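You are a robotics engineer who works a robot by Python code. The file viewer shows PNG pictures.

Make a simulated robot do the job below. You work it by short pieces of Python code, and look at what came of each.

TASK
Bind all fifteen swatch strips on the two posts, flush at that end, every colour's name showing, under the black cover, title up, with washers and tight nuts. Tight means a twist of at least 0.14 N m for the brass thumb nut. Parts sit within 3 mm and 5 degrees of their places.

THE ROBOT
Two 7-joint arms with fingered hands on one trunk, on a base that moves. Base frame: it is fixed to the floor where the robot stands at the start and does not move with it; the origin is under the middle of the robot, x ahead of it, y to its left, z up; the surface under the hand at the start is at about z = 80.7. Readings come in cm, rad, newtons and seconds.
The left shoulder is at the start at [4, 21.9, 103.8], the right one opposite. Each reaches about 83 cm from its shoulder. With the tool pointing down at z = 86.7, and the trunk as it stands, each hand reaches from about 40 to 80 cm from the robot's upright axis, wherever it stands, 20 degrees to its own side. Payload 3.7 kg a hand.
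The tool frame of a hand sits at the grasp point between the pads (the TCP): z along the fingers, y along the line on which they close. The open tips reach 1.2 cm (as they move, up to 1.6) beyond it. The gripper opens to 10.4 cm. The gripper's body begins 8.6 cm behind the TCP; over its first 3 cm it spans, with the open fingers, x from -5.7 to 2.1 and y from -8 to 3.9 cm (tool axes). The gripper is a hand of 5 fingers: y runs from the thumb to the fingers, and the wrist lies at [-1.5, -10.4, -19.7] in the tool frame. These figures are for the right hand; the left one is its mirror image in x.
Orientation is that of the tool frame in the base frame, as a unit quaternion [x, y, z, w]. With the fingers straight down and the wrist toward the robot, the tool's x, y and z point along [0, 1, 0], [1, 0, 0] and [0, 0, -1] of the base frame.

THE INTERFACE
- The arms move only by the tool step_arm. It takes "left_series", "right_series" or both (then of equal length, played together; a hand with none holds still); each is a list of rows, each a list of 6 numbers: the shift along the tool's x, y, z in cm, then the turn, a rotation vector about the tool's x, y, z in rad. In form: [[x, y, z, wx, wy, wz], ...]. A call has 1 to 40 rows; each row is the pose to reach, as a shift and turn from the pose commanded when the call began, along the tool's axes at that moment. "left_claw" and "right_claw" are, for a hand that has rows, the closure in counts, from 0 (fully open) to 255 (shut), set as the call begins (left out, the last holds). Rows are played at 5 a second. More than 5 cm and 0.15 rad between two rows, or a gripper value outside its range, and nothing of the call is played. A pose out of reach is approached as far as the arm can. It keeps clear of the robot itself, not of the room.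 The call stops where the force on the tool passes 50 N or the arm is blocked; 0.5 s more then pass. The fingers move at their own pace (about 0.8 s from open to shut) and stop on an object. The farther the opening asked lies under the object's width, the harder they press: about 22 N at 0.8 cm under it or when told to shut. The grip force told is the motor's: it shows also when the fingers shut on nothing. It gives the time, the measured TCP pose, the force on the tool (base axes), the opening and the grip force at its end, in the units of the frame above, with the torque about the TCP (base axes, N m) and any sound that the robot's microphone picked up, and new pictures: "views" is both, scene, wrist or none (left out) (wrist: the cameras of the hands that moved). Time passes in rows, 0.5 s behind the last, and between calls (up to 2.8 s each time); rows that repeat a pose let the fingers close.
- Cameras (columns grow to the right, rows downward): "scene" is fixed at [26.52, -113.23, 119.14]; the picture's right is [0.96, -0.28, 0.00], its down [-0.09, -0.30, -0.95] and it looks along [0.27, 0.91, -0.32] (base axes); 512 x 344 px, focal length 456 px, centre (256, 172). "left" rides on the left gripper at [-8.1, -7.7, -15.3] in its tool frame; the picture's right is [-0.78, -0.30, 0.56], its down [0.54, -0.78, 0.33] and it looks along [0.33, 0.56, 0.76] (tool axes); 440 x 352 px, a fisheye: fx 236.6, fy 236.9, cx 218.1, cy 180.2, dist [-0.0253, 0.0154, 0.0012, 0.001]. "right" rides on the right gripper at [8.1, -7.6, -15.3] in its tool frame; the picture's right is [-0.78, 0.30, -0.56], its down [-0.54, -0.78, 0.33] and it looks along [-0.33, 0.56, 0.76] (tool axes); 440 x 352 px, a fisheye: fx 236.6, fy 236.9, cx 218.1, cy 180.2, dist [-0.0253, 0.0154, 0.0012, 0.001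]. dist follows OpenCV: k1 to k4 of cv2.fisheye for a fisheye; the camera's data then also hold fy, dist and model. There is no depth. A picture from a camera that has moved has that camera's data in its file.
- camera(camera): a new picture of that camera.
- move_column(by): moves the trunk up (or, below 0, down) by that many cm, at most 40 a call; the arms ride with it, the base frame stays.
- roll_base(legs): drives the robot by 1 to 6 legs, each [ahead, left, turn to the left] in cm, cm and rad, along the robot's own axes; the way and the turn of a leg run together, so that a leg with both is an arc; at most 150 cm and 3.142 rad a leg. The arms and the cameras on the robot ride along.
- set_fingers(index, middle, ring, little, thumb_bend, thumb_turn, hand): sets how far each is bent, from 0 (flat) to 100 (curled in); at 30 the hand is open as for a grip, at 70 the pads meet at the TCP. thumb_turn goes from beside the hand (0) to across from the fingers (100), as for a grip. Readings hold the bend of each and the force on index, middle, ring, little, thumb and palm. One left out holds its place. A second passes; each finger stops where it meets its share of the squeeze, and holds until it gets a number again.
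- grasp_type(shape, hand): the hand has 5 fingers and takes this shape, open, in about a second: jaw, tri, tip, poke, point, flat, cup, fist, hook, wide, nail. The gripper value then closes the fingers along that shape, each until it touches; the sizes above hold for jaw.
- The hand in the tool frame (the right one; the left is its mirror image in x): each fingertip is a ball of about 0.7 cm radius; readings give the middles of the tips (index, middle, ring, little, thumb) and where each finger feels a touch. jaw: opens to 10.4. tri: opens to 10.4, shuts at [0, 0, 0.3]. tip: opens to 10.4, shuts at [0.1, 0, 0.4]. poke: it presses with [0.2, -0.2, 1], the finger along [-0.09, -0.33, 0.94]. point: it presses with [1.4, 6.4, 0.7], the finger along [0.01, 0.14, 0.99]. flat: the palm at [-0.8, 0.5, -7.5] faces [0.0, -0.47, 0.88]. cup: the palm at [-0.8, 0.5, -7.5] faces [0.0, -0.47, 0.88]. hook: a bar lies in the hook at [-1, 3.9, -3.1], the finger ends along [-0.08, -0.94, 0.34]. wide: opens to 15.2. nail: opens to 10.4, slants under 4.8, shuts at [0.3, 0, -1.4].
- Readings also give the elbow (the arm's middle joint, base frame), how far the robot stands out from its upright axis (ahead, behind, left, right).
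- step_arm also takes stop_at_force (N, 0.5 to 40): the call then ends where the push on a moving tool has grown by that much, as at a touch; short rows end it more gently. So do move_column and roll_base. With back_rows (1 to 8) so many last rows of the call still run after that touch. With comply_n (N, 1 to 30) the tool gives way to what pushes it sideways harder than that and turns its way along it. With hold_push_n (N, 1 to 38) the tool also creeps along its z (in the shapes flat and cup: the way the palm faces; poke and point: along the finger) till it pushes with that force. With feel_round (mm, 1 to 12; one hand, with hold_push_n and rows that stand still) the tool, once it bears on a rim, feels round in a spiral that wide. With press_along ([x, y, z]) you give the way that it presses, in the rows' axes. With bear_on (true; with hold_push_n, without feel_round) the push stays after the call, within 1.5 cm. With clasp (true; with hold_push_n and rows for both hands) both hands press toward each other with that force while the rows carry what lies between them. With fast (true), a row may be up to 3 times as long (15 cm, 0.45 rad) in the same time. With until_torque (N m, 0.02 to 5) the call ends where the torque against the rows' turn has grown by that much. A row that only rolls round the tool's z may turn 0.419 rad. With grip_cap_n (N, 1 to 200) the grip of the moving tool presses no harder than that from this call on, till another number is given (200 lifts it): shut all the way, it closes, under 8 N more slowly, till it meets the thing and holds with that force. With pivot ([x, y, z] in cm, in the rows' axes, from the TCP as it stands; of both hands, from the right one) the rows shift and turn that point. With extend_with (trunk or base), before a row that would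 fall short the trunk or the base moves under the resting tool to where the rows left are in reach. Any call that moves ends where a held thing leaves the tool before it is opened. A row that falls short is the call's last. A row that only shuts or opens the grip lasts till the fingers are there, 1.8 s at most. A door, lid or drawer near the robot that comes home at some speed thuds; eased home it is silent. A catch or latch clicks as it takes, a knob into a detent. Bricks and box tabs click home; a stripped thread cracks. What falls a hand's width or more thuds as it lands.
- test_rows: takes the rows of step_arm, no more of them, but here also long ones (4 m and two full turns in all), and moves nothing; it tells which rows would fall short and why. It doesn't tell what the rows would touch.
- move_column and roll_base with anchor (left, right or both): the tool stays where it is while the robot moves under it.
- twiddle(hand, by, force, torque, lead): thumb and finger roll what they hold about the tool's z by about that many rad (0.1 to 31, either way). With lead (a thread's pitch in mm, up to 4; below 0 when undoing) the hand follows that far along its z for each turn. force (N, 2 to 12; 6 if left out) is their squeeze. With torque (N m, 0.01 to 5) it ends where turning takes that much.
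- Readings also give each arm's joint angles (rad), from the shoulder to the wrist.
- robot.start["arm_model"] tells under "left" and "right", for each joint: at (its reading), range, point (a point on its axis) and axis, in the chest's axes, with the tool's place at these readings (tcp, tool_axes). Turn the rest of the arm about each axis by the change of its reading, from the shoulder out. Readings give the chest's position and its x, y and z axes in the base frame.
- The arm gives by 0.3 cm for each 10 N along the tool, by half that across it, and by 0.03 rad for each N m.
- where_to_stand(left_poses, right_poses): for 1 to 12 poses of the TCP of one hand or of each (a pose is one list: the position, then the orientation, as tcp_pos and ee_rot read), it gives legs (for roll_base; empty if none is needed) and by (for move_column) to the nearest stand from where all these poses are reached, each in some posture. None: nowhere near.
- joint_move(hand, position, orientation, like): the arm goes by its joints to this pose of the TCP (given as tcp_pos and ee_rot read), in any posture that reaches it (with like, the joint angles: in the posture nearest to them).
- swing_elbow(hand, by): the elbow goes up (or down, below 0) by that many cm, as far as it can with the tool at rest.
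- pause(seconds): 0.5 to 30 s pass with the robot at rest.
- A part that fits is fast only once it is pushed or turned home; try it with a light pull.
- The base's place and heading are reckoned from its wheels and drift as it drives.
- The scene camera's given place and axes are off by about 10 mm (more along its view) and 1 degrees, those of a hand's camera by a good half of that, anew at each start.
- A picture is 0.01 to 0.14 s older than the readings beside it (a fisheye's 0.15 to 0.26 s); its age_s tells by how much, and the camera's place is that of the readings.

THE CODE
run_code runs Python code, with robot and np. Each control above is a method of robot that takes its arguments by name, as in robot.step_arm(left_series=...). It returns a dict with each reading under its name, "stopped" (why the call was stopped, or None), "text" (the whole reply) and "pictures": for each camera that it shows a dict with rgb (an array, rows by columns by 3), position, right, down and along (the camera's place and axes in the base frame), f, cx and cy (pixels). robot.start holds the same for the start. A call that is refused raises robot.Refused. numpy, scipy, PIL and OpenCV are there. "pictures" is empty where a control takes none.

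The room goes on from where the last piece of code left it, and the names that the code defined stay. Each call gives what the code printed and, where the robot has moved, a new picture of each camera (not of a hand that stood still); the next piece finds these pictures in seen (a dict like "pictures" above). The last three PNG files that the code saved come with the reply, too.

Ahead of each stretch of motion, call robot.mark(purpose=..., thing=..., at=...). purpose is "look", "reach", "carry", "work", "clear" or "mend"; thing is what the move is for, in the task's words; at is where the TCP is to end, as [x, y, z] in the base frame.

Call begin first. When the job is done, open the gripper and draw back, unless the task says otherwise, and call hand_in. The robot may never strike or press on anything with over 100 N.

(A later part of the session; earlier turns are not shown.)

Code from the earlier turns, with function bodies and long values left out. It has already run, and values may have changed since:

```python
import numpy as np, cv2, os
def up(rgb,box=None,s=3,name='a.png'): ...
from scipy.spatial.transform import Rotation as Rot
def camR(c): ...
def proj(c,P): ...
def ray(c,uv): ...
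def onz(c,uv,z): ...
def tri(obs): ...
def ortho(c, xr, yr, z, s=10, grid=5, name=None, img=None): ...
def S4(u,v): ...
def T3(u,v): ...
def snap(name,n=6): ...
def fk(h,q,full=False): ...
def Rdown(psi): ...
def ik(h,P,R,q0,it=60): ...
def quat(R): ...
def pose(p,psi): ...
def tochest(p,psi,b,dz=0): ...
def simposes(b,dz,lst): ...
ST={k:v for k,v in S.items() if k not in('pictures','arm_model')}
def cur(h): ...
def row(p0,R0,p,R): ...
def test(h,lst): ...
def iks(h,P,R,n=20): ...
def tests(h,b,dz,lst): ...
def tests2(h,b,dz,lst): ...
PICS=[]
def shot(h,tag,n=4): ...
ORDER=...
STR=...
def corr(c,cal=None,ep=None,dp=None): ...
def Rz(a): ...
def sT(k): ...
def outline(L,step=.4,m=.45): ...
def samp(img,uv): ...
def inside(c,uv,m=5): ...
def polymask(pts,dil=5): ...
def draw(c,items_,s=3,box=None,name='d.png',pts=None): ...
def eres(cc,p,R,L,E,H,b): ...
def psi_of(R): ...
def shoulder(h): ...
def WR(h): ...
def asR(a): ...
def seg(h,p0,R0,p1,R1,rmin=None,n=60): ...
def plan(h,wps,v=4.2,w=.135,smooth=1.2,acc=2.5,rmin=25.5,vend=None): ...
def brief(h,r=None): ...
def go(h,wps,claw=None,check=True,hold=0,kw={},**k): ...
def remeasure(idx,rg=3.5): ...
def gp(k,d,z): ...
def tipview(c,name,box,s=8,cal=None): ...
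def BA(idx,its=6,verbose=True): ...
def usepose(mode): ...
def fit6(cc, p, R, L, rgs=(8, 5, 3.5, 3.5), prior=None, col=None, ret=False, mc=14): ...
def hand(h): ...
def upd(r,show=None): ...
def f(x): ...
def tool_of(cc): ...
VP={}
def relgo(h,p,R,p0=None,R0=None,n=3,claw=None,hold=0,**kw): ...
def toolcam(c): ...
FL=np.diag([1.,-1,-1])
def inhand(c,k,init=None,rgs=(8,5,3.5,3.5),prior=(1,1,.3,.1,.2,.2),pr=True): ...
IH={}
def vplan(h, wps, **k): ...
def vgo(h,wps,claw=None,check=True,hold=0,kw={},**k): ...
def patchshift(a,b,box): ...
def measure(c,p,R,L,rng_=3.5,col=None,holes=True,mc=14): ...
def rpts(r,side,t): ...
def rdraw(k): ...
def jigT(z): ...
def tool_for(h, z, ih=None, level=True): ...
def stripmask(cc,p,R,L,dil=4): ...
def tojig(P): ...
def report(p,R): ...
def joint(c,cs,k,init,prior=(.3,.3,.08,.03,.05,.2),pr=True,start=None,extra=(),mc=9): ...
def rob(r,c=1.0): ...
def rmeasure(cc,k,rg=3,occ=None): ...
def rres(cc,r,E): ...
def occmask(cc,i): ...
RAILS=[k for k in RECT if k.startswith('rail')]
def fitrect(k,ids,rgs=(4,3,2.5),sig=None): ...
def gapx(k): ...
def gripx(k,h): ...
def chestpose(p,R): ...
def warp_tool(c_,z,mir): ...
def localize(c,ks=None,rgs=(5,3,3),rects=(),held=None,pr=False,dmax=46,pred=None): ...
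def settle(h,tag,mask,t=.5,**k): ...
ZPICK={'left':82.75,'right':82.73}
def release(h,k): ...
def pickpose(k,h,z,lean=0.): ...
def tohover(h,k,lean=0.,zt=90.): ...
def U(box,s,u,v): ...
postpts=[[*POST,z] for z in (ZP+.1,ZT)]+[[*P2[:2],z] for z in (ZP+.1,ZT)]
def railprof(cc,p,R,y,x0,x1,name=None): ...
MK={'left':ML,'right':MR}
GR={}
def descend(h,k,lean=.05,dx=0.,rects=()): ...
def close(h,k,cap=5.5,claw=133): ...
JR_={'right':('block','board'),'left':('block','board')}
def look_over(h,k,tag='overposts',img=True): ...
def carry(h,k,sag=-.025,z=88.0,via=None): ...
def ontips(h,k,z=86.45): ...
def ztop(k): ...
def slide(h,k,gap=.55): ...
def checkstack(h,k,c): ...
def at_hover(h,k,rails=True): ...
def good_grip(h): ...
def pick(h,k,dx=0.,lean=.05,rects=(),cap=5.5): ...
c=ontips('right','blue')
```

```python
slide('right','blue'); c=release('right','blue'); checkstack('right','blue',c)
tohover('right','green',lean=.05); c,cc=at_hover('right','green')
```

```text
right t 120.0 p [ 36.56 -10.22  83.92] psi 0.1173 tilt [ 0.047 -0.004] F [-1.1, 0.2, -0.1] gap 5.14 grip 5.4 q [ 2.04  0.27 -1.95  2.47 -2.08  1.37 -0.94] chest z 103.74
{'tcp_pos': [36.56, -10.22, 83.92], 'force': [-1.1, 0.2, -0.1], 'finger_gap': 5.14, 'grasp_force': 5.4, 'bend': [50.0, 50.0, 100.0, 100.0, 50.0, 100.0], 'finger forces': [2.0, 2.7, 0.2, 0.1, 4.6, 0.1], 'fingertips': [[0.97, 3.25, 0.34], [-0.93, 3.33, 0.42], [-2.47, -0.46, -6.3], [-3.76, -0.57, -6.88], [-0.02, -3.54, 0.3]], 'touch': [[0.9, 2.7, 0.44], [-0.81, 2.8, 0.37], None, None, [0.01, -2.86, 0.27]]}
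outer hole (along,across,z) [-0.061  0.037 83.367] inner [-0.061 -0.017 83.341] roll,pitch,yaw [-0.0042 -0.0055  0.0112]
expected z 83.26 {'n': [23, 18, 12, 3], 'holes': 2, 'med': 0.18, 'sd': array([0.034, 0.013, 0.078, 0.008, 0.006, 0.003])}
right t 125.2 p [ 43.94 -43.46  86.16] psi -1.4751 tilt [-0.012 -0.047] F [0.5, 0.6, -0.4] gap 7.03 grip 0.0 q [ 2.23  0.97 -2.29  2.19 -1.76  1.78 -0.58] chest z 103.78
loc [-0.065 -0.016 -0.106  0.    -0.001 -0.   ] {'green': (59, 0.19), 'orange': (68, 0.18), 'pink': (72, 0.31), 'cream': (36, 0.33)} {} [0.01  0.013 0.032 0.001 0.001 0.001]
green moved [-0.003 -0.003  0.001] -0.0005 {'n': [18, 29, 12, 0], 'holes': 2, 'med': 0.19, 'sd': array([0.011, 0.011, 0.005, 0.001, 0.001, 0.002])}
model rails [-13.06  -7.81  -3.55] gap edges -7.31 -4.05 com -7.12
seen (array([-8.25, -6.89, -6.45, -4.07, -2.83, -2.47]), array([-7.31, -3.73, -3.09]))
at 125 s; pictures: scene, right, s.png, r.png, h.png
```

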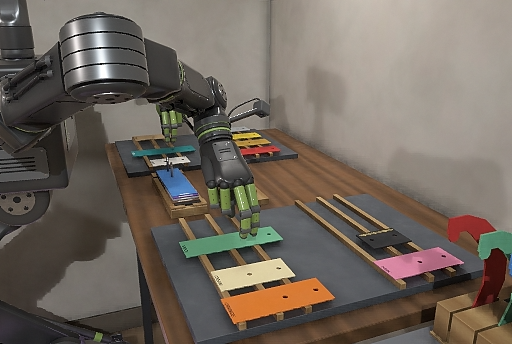

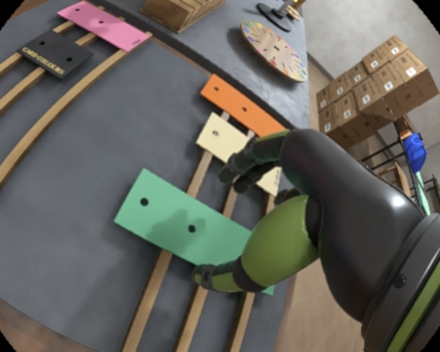

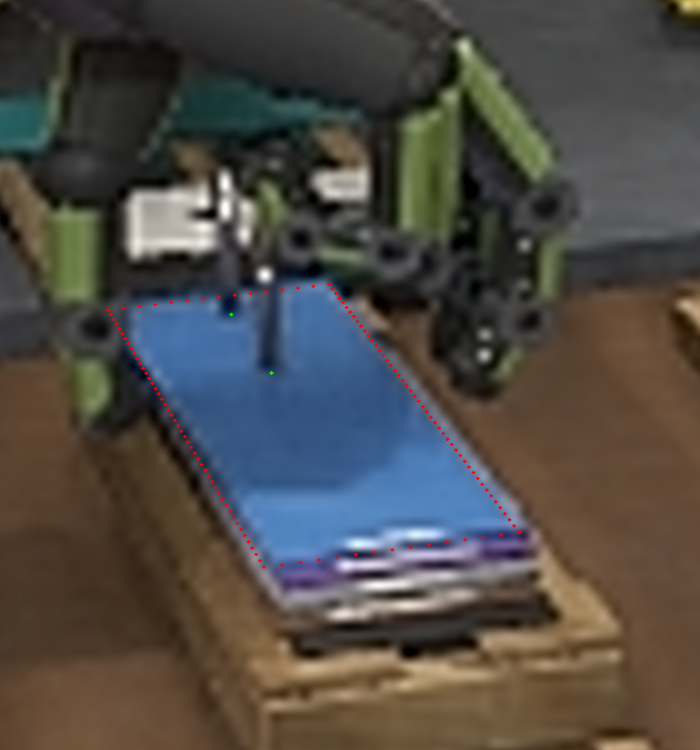

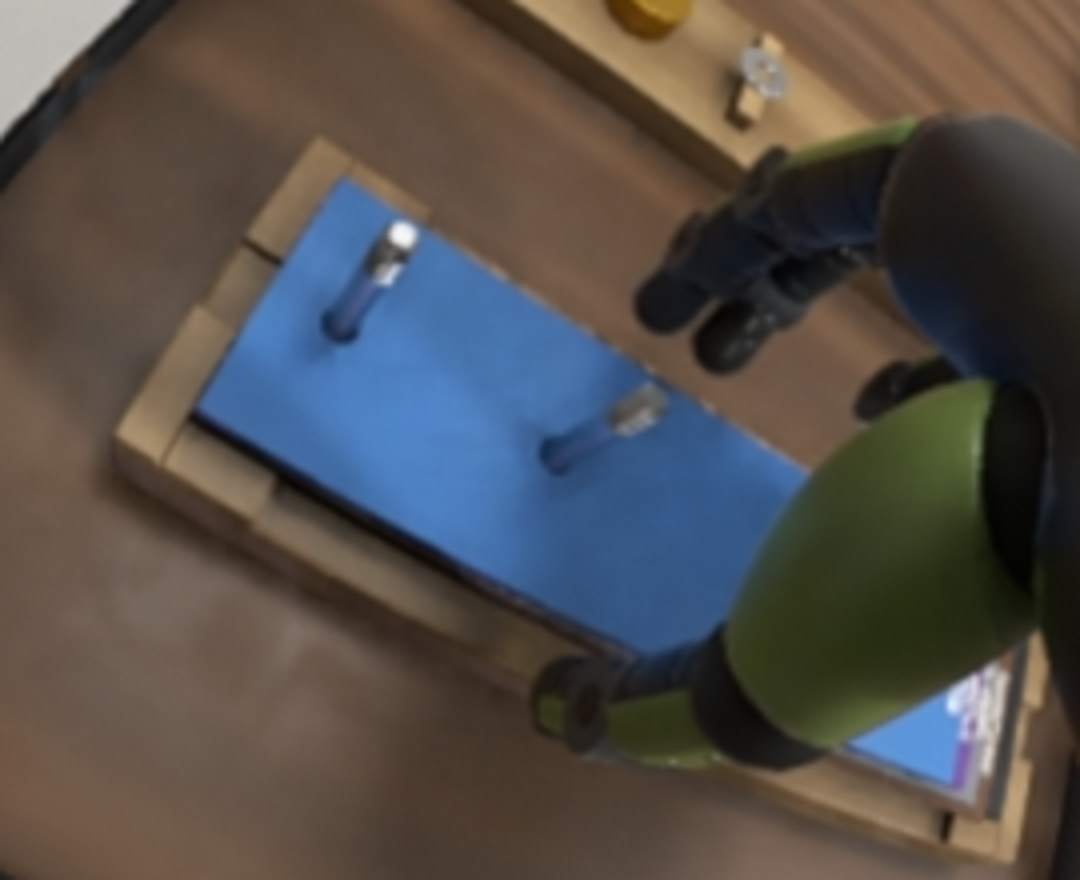

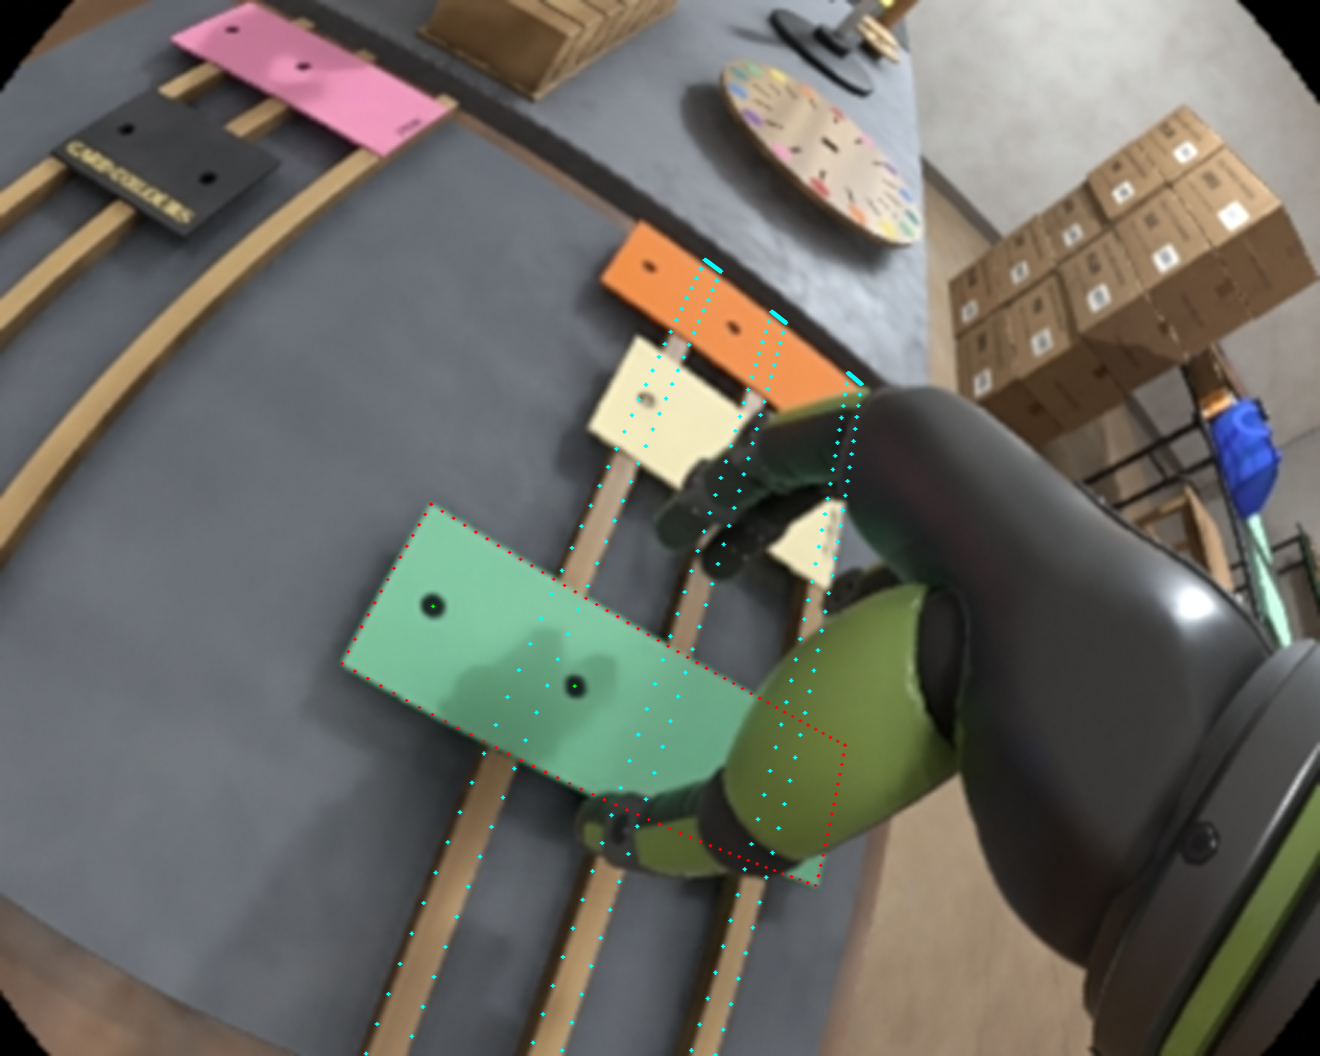

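```python
TH=.2
def ztop(k): return 82.53+TH*ORDER.index(k)
VP['left']=cur('left'); c,cc=at_hover('left','teal'); print(VP['left'][0])
# what the working brown grip had, in the present calibration
c24=PICS[24]; pt,Rt=tool_of(localize(c24)[0]); print('brown grip z',pt[2],'mat touch',tool_of(localize(PICS[12])[0])[0][2])
```

```text
loc [ 0.068  0.181  0.071  0.001 -0.     0.001] {'teal': (71, 0.24), 'yellow': (49, 0.15), 'gold': (20, 0.47), 'white': (40, 0.19)} {} [0.015 0.01  0.022 0.001 0.001 0.001]
teal moved [-0.001 -0.028  0.   ] -0.0028 {'n': [26, 38, 0, 7], 'holes': 1, 'med': 0.16, 'sd': array([0.017, 0.017, 0.005, 0.001, 0.001, 0.002])}
model rails [-13.33  -8.17  -4.03] gap edges -7.67 -4.53 com -7.48
seen (array([-8.65, -4.49]), array([-9.25, -7.69, -4.89, -3.51]))
[38.02917877 18.30767445 86.94913501]
brown grip z 82.81708721099186 mat touch 82.52917803065971
at 125 s; pictures: h.png
```

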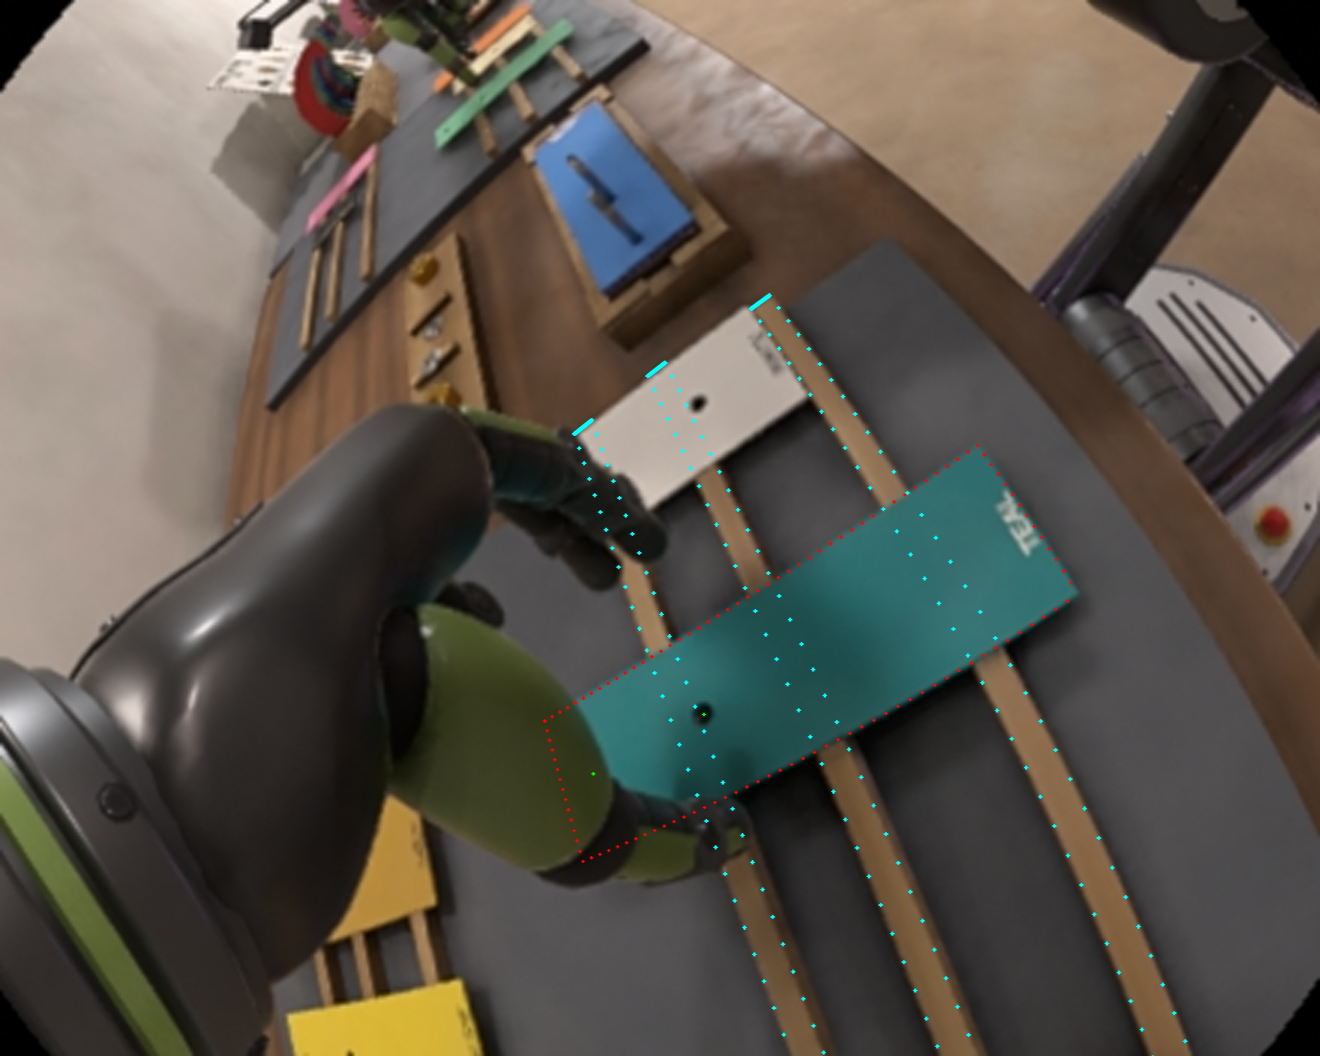

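```python
ZPICK['left']=82.76
robot.mark(purpose='reach',thing='teal swatch strip',at=[38,18.2,82.8])
if pick('left','teal'): c=carry('left','teal',sag=-.02,z=87.9)
```

```text
left t 127.9 p [38.04 18.04 82.84] psi -1.4771 tilt [-0.01  -0.052] F [0.1, -0.8, -1.1] gap 7.04 grip 0.2 q [ 1.53  1.52 -1.58  2.15  2.06 -1.09 -1.  ] chest z 103.78
loc [-0.033  0.011  0.089  0.     0.002 -0.001] {'teal': (50, 0.22), 'yellow': (29, 0.24), 'white': (42, 0.17)} {} [0.011 0.011 0.019 0.001 0.002 0.001]
at [37.901 18.207 82.767] err [-0.059  0.009  0.007] tilt err [-0.     0.001 -0.002] fingers [0.0, 0.0, 0.0, 0.0, 0.0, 0.0]
{'tcp_pos': [37.9, 18.21, 82.88], 'force': [1.0, 0.0, -0.1], 'finger_gap': 5.22, 'grasp_force': 5.8, 'bend': [50.0, 50.0, 100.0, 100.0, 50.0, 100.0], 'finger forces': [3.9, 1.9, 0.1, 0.1, 5.1, 0.0], 'fingertips': [[-0.86, 3.33, 0.37], [0.91, 3.23, 0.25], [2.5, -0.44, -6.54], [3.68, -0.62, -7.03], [0.05, -3.44, 0.28]], 'touch': [[-0.96, 2.81, 0.44], [0.84, 2.82, 0.29], None, None, [-0.01, -2.8, 0.26]]}
expected [6.062 0.022 0.45 ] [ 0.0151  0.0508 -0.0021]
in hand [6.067 0.06  0.416] roll,pitch,yaw [ 0.0236  0.0511 -0.0222] {'n': [22, 23, 0, 7], 'holes': 1, 'med': 0.22, 'sd': array([0.018, 0.032, 0.062, 0.012, 0.007, 0.004])}
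grip ok True
left t 135.7 p [36.14 -9.78 88.07] psi 0.1128 tilt [ 0.032 -0.021] F [0.0, -0.1, 0.2] gap 5.17 grip 5.8 q [ 1.95  0.13 -1.66  2.32  1.33 -1.74  2.26] chest z 103.71
{'tcp_pos': [36.14, -9.78, 88.07], 'force': [0.0, -0.1, 0.2], 'finger_gap': 5.17, 'grasp_force': 5.8, 'bend': [50.0, 50.0, 100.0, 100.0, 50.0, 100.0], 'finger forces': [3.2, 1.8, 0.1, 0.0, 5.0, 0.0], 'fingertips': [[-0.82, 3.3, 0.38], [0.95, 3.28, 0.45], [2.52, -0.44, -6.51], [3.68, -0.62, -7.03], [-0.1, -3.42, 0.3]], 'touch': [[-0.76, 2.75, 0.44], [0.95, 2.71, 0.4], None, None, [-0.1, -2.94, 0.36]]}
in hand [ 5.928 -0.251  0.019] roll,pitch,yaw [ 0.0106 -0.0113  0.0159] {'n': [21, 24, 0, 7], 'holes': 1, 'med': 0.18, 'sd': array([0.04 , 0.086, 0.137, 0.01 , 0.015, 0.009])}
loc [-0.003 -0.044  0.038  0.001  0.001  0.001] {'white': (20, 0.19)} {'block': [(3, 14, 0.0)], 'board': [(0, 48, 0.1), (1, 41, 0.1), (3, 16, -0.0)]} [0.024 0.024 0.025 0.001 0.001 0.001]
outer hole (along,across,z) [-0.324  0.403 88.167] inner [-0.316  0.23  87.965] roll,pitch,yaw [-0.0127 -0.0423  0.0359]
at 136 s; pictures: scene, left, g.png, r.png, s.png
```

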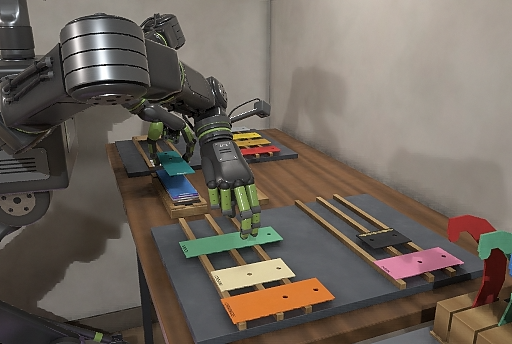

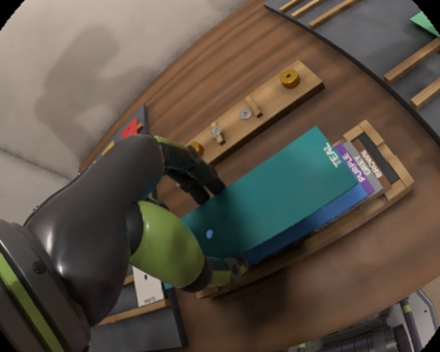

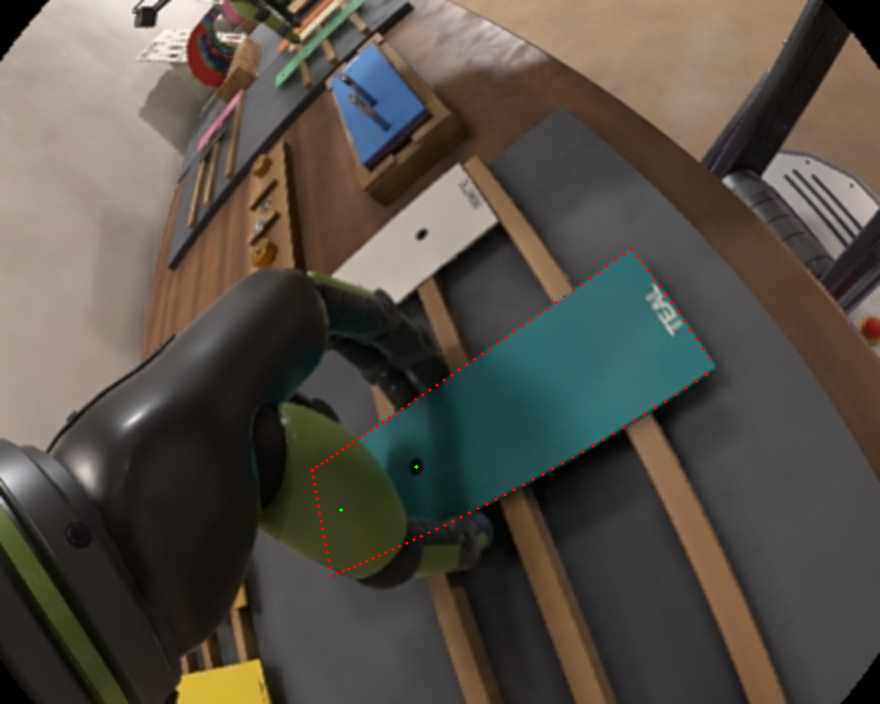

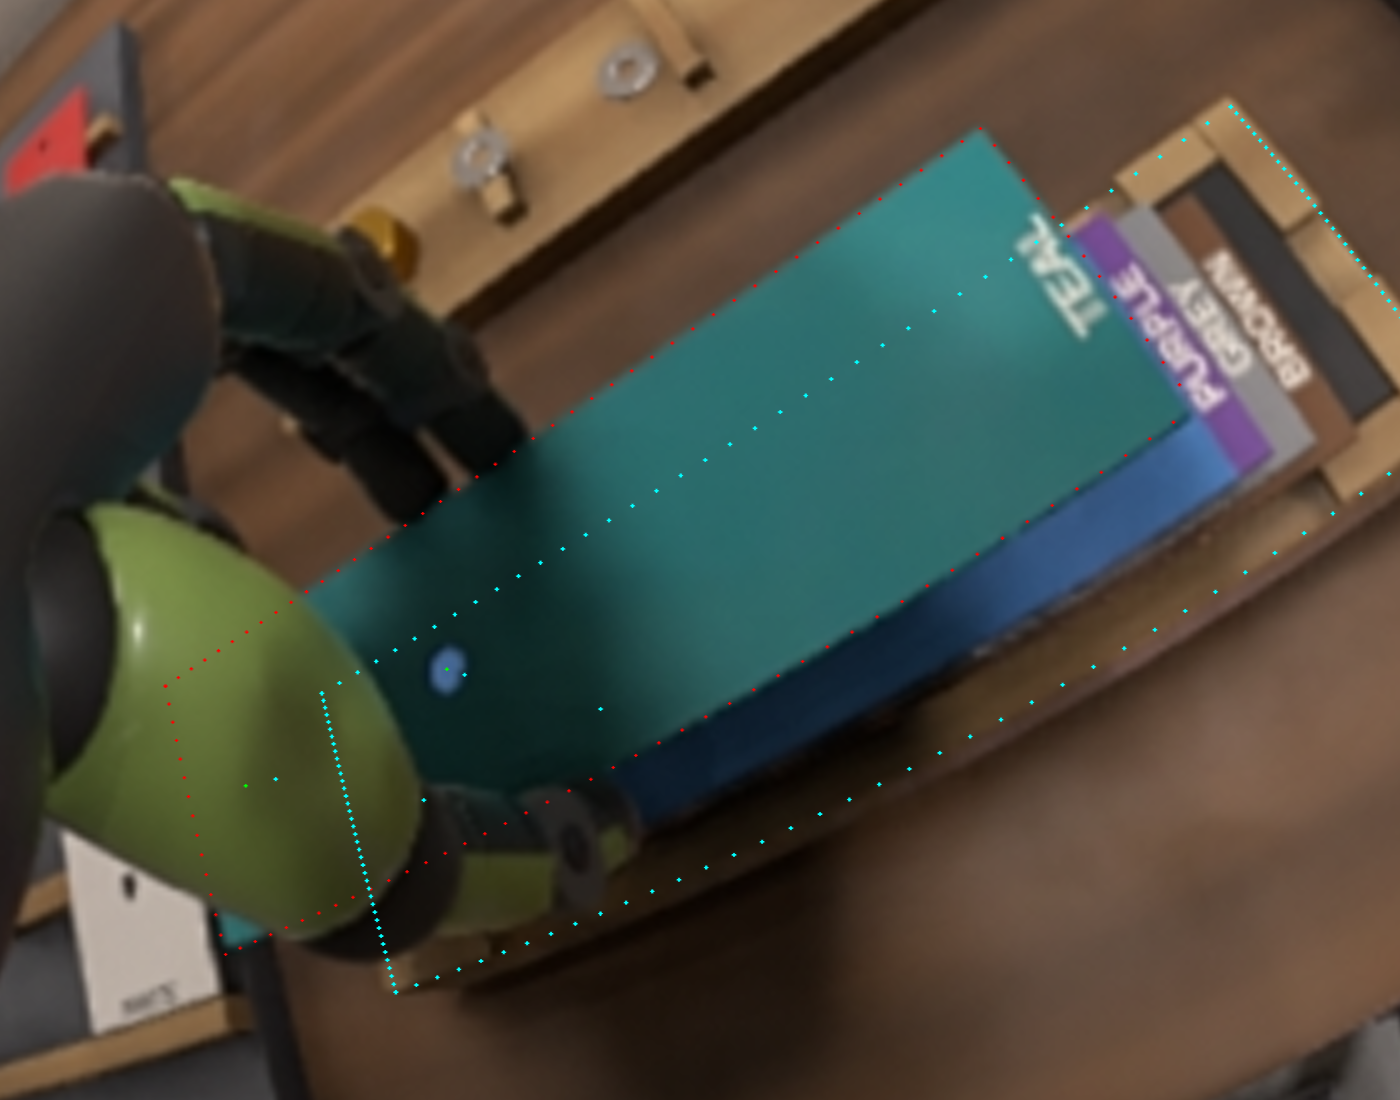

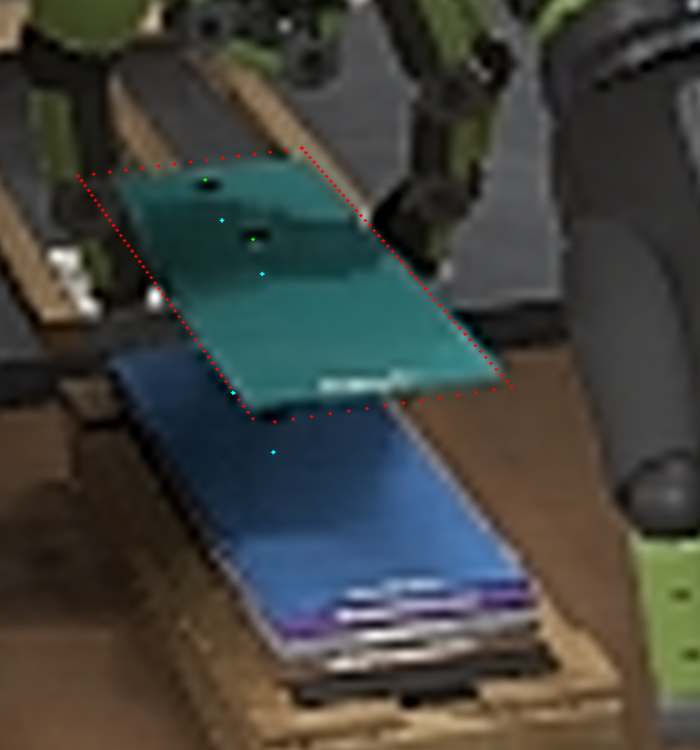

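```python
def sshot():
    cs=snap('scene',4); cs['h']='scene'; cs['cx']=cs['cx']+.22; return cs
def look_over(h,k,tag='overposts',img=True,c=None):
    if c is None: c=shot(h,tag+' '+k); c['mask']=MK[h]['grip']
    IH[h]=inhand(c,k,prior=(1,1,.3,.05,.1,.2)); cs=sshot(); c['cs']=cs
    cc,_=localize(c,rects=JR_[h],held=k,pr=True,pred=VP[h]); VP[h]=pt,Rt=tool_of(cc)
    report(pt+Rt@IH[h][0],Rt@IH[h][1])
    if h=='left':
        IH[h]=joint(c,cs,k,GR[h+'0'],prior=(.1,.08,.06,.02,.06,.2)); report(pt+Rt@IH[h][0],Rt@IH[h][1])
    if img:
        draw(cc,[(pt+Rt@IH[h][0],Rt@IH[h][1],STR[k][3])],s=4.5,box=(60,100,330,320) if h=='right' else (120,100,400,320),name='r.png',pts=postpts+list(rdraw('block')))
        draw(corr(cs),[(pt+Rt@IH[h][0],Rt@IH[h][1],STR[k][3])],s=14 if h=='left' else 10,box=(145,135,215,205),name='s.png',pts=postpts)
    return c
c=look_over('left','teal',c=c)
```

```text
in hand [ 5.92  -0.272 -0.016] roll,pitch,yaw [ 0.0093 -0.0152  0.0182] {'n': [21, 24, 0, 7], 'holes': 1, 'med': 0.15, 'sd': array([0.034, 0.072, 0.115, 0.009, 0.013, 0.008])}
loc [-0.006 -0.044  0.04   0.001  0.001  0.001] {'white': (20, 0.2)} {'block': [(3, 14, 0.0)], 'board': [(0, 48, 0.1), (1, 41, 0.1), (3, 16, -0.1)]} [0.025 0.024 0.025 0.001 0.001 0.001]
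outer hole (along,across,z) [-0.334  0.426 88.202] inner [-0.325  0.243 87.982] roll,pitch,yaw [-0.014  -0.0463  0.038 ]
joint [ 6.037 -0.07   0.214] [ 0.034   0.0227 -0.008 ] [21, 23, 0, 7] 1 [24, 25, 8, 6] med 0.34 [0.022 0.038 0.052 0.006 0.004 0.004]
outer hole (along,across,z) [-0.205  0.221 87.981] inner [-0.205  0.165 87.94 ] roll,pitch,yaw [ 0.0107 -0.0085  0.0117]
at 136 s; pictures: r.png, s.png
```

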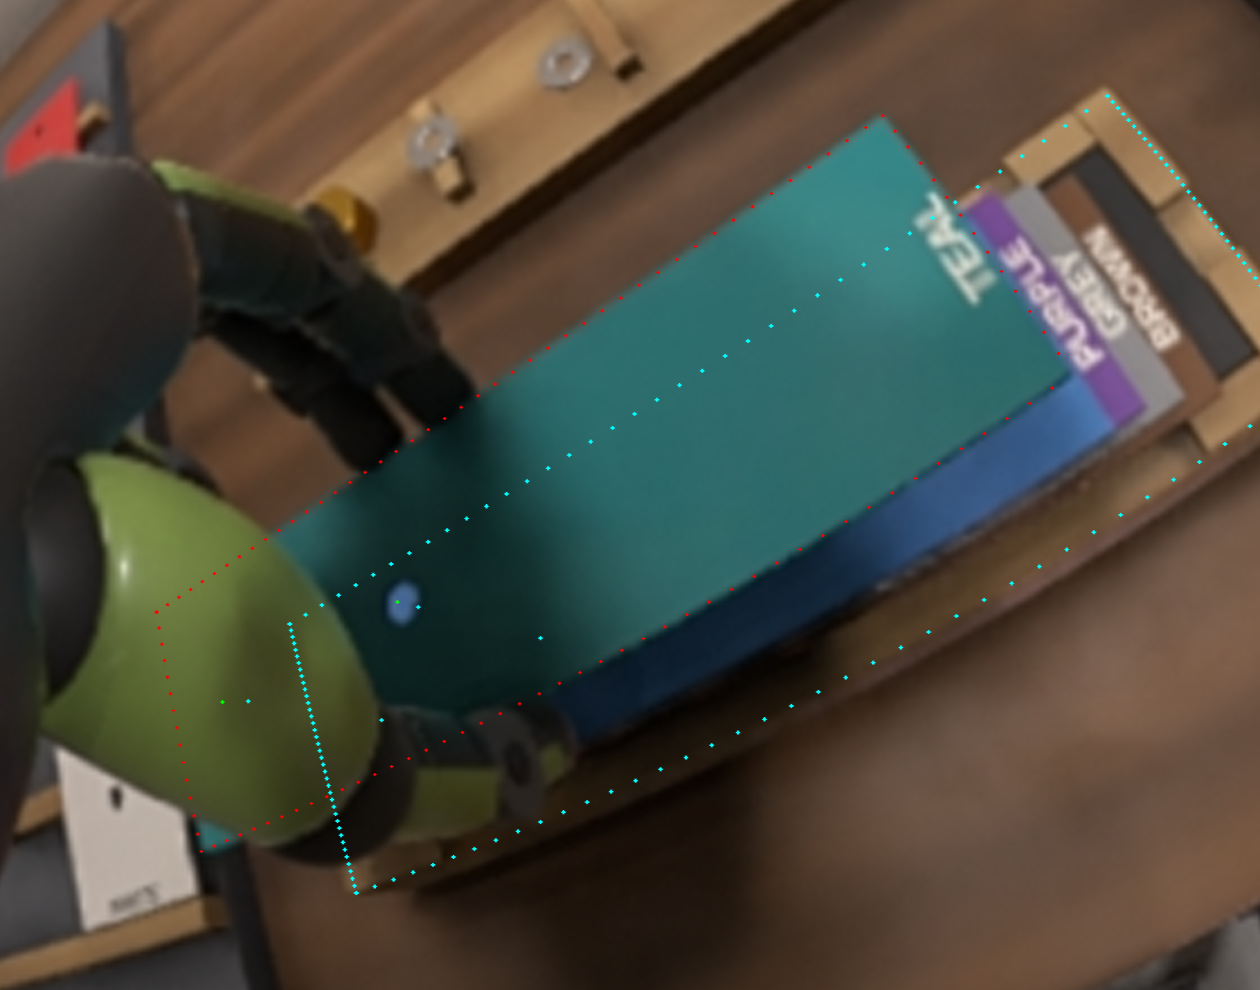

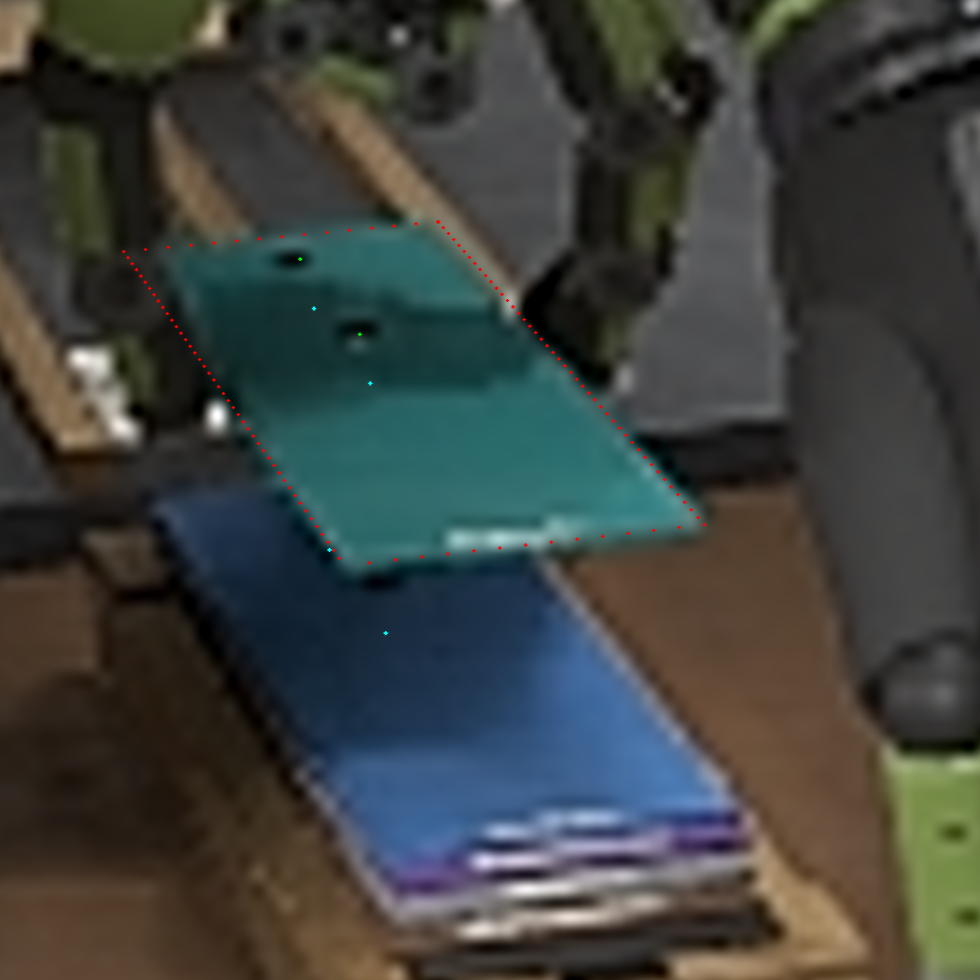

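```python
import inspect
h='left';k='teal'
robot.mark(purpose='carry',thing='teal swatch strip',at=[float(x) for x in tool_for(h,83.9)[0]])
tp,tR=tool_for(h,87.35); print(VP[h][0],tp)
vgo(h,[(tp,tR)],v=.45,w=.02,smooth=.08,acc=1.5,hold=2,check=False); hand(h)
c=look_over(h,k,'over2')
```

```text
[36.14234472 -9.7941319  88.00865056] [36.27132252 -9.57677571 87.43028073]
left t 136.8 p [36.27 -9.34 87.45] psi 0.1043 tilt [ 0.03 -0.03] F [-0.8, -0.7, -0.6] gap 5.13 grip 5.2 q [ 1.94  0.14 -1.68  2.34  1.3  -1.74  2.27] chest z 103.71
{'tcp_pos': [36.27, -9.34, 87.45], 'force': [-0.8, -0.7, -0.6], 'finger_gap': 5.13, 'grasp_force': 5.2, 'bend': [50.0, 50.0, 100.0, 100.0, 51.0, 100.0], 'finger forces': [3.0, 2.1, 0.0, 0.0, 5.0, 0.0], 'fingertips': [[-0.93, 3.15, 0.33], [0.95, 3.28, 0.45], [2.52, -0.44, -6.51], [3.68, -0.62, -7.03], [0.05, -3.38, 0.26]], 'touch': [[-0.85, 2.68, 0.39], [0.92, 2.75, 0.39], None, None, [0.0, -2.96, 0.34]]}
in hand [ 6.017 -0.075  0.35 ] roll,pitch,yaw [ 0.0141  0.0247 -0.0018] {'n': [21, 24, 0, 7], 'holes': 1, 'med': 0.14, 'sd': array([0.019, 0.059, 0.092, 0.01 , 0.012, 0.007])}
loc [-0.021  0.032  0.057 -0.     0.001  0.   ] {'white': (23, 0.18)} {'block': [(0, 3, 0.9), (3, 14, 0.2)], 'board': [(0, 49, 0.0), (1, 42, 0.1), (3, 16, -0.3)]} [0.024 0.024 0.023 0.001 0.001 0.001]
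outer hole (along,across,z) [ 0.235  0.113 87.279] inner [ 0.235  0.073 87.267] roll,pitch,yaw [-0.0159 -0.0025  0.0084]
joint [ 6.008 -0.099  0.261] [0.0121 0.0151 0.0007] [21, 24, 0, 7] 1 [22, 25, 10, 6] med 0.59 [0.017 0.038 0.054 0.008 0.005 0.004]
outer hole (along,across,z) [ 0.224  0.14  87.367] inner [ 0.225  0.086 87.31 ] roll,pitch,yaw [-0.0179 -0.0121  0.0111]
at 137 s; pictures: scene, left, r.png, s.png
```

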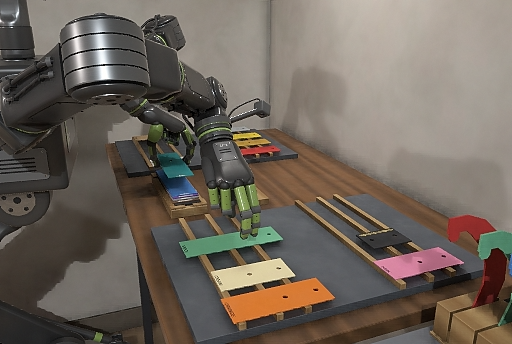

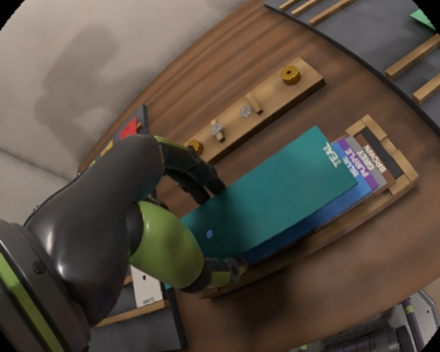

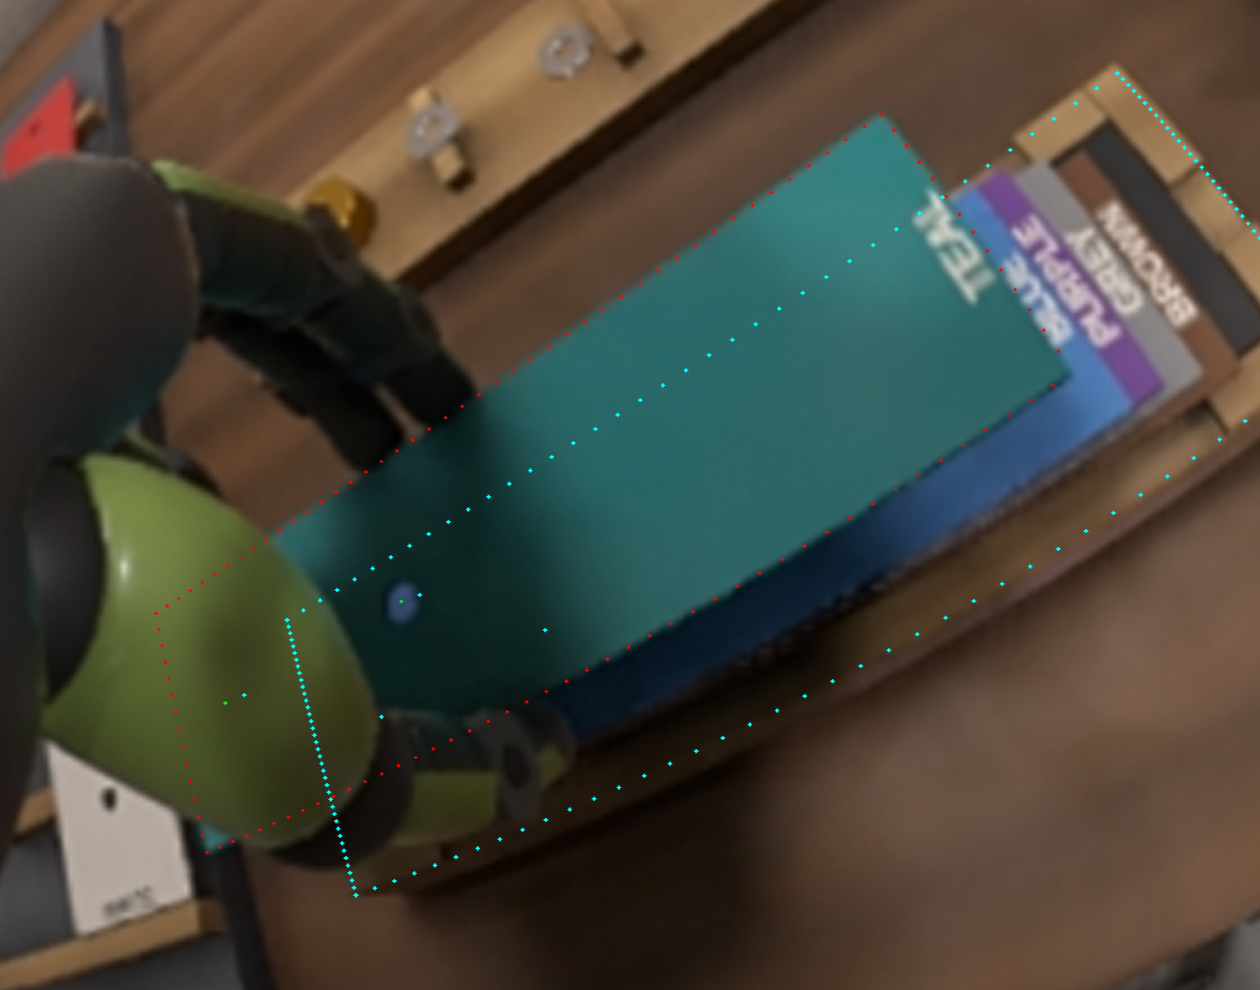

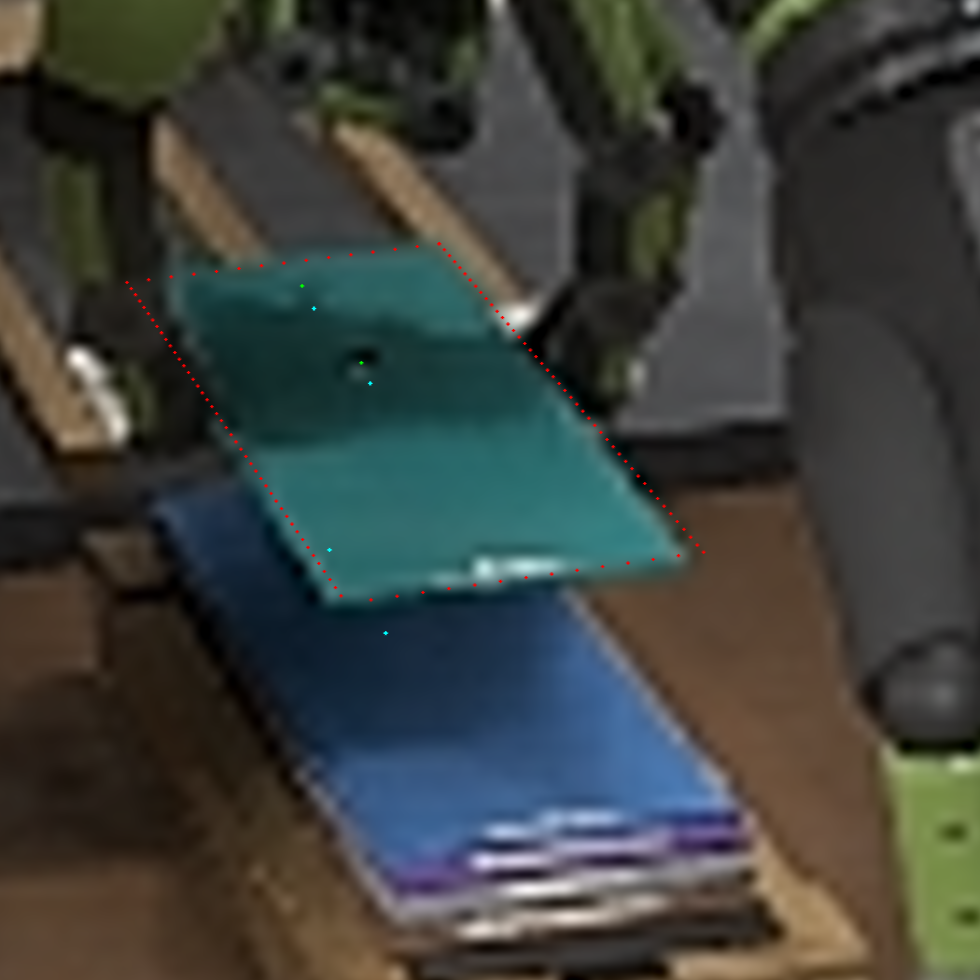

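```python
c=look_over(h,k,'over3'); print(VP[h][0], cur(h)[0]); print(GR['left0'][0], Rot.from_matrix(FL@GR['left0'][1]).as_rotvec())
```

```text
in hand [ 6.016 -0.075  0.351] roll,pitch,yaw [ 0.0133  0.0244 -0.0016] {'n': [21, 24, 0, 7], 'holes': 1, 'med': 0.16, 'sd': array([0.019, 0.059, 0.091, 0.01 , 0.012, 0.007])}
loc [-0.008  0.024  0.06   0.001  0.002  0.001] {'white': (22, 0.23)} {'block': [(0, 3, 0.6), (3, 14, 0.2)], 'board': [(0, 49, 0.1), (1, 42, 0.1), (3, 16, -0.2)]} [0.024 0.024 0.023 0.001 0.001 0.001]
outer hole (along,across,z) [ 0.225  0.105 87.286] inner [ 0.225  0.061 87.269] roll,pitch,yaw [-0.0161 -0.0036  0.0091]
joint [ 6.009 -0.092  0.28 ] [0.0118 0.0166 0.0001] [21, 24, 0, 7] 1 [24, 25, 11, 6] med 0.6 [0.016 0.038 0.051 0.008 0.005 0.004]
outer hole (along,across,z) [ 0.216  0.123 87.356] inner [ 0.216  0.07  87.302] roll,pitch,yaw [-0.0175 -0.0114  0.0109]
[36.16422082 -9.34373833 87.47099299] [36.27 -9.34 87.45]
[6.06698911 0.06016391 0.41592608] [ 0.02357895  0.05105697 -0.02217069]
at 137 s; pictures: r.png, s.png
```

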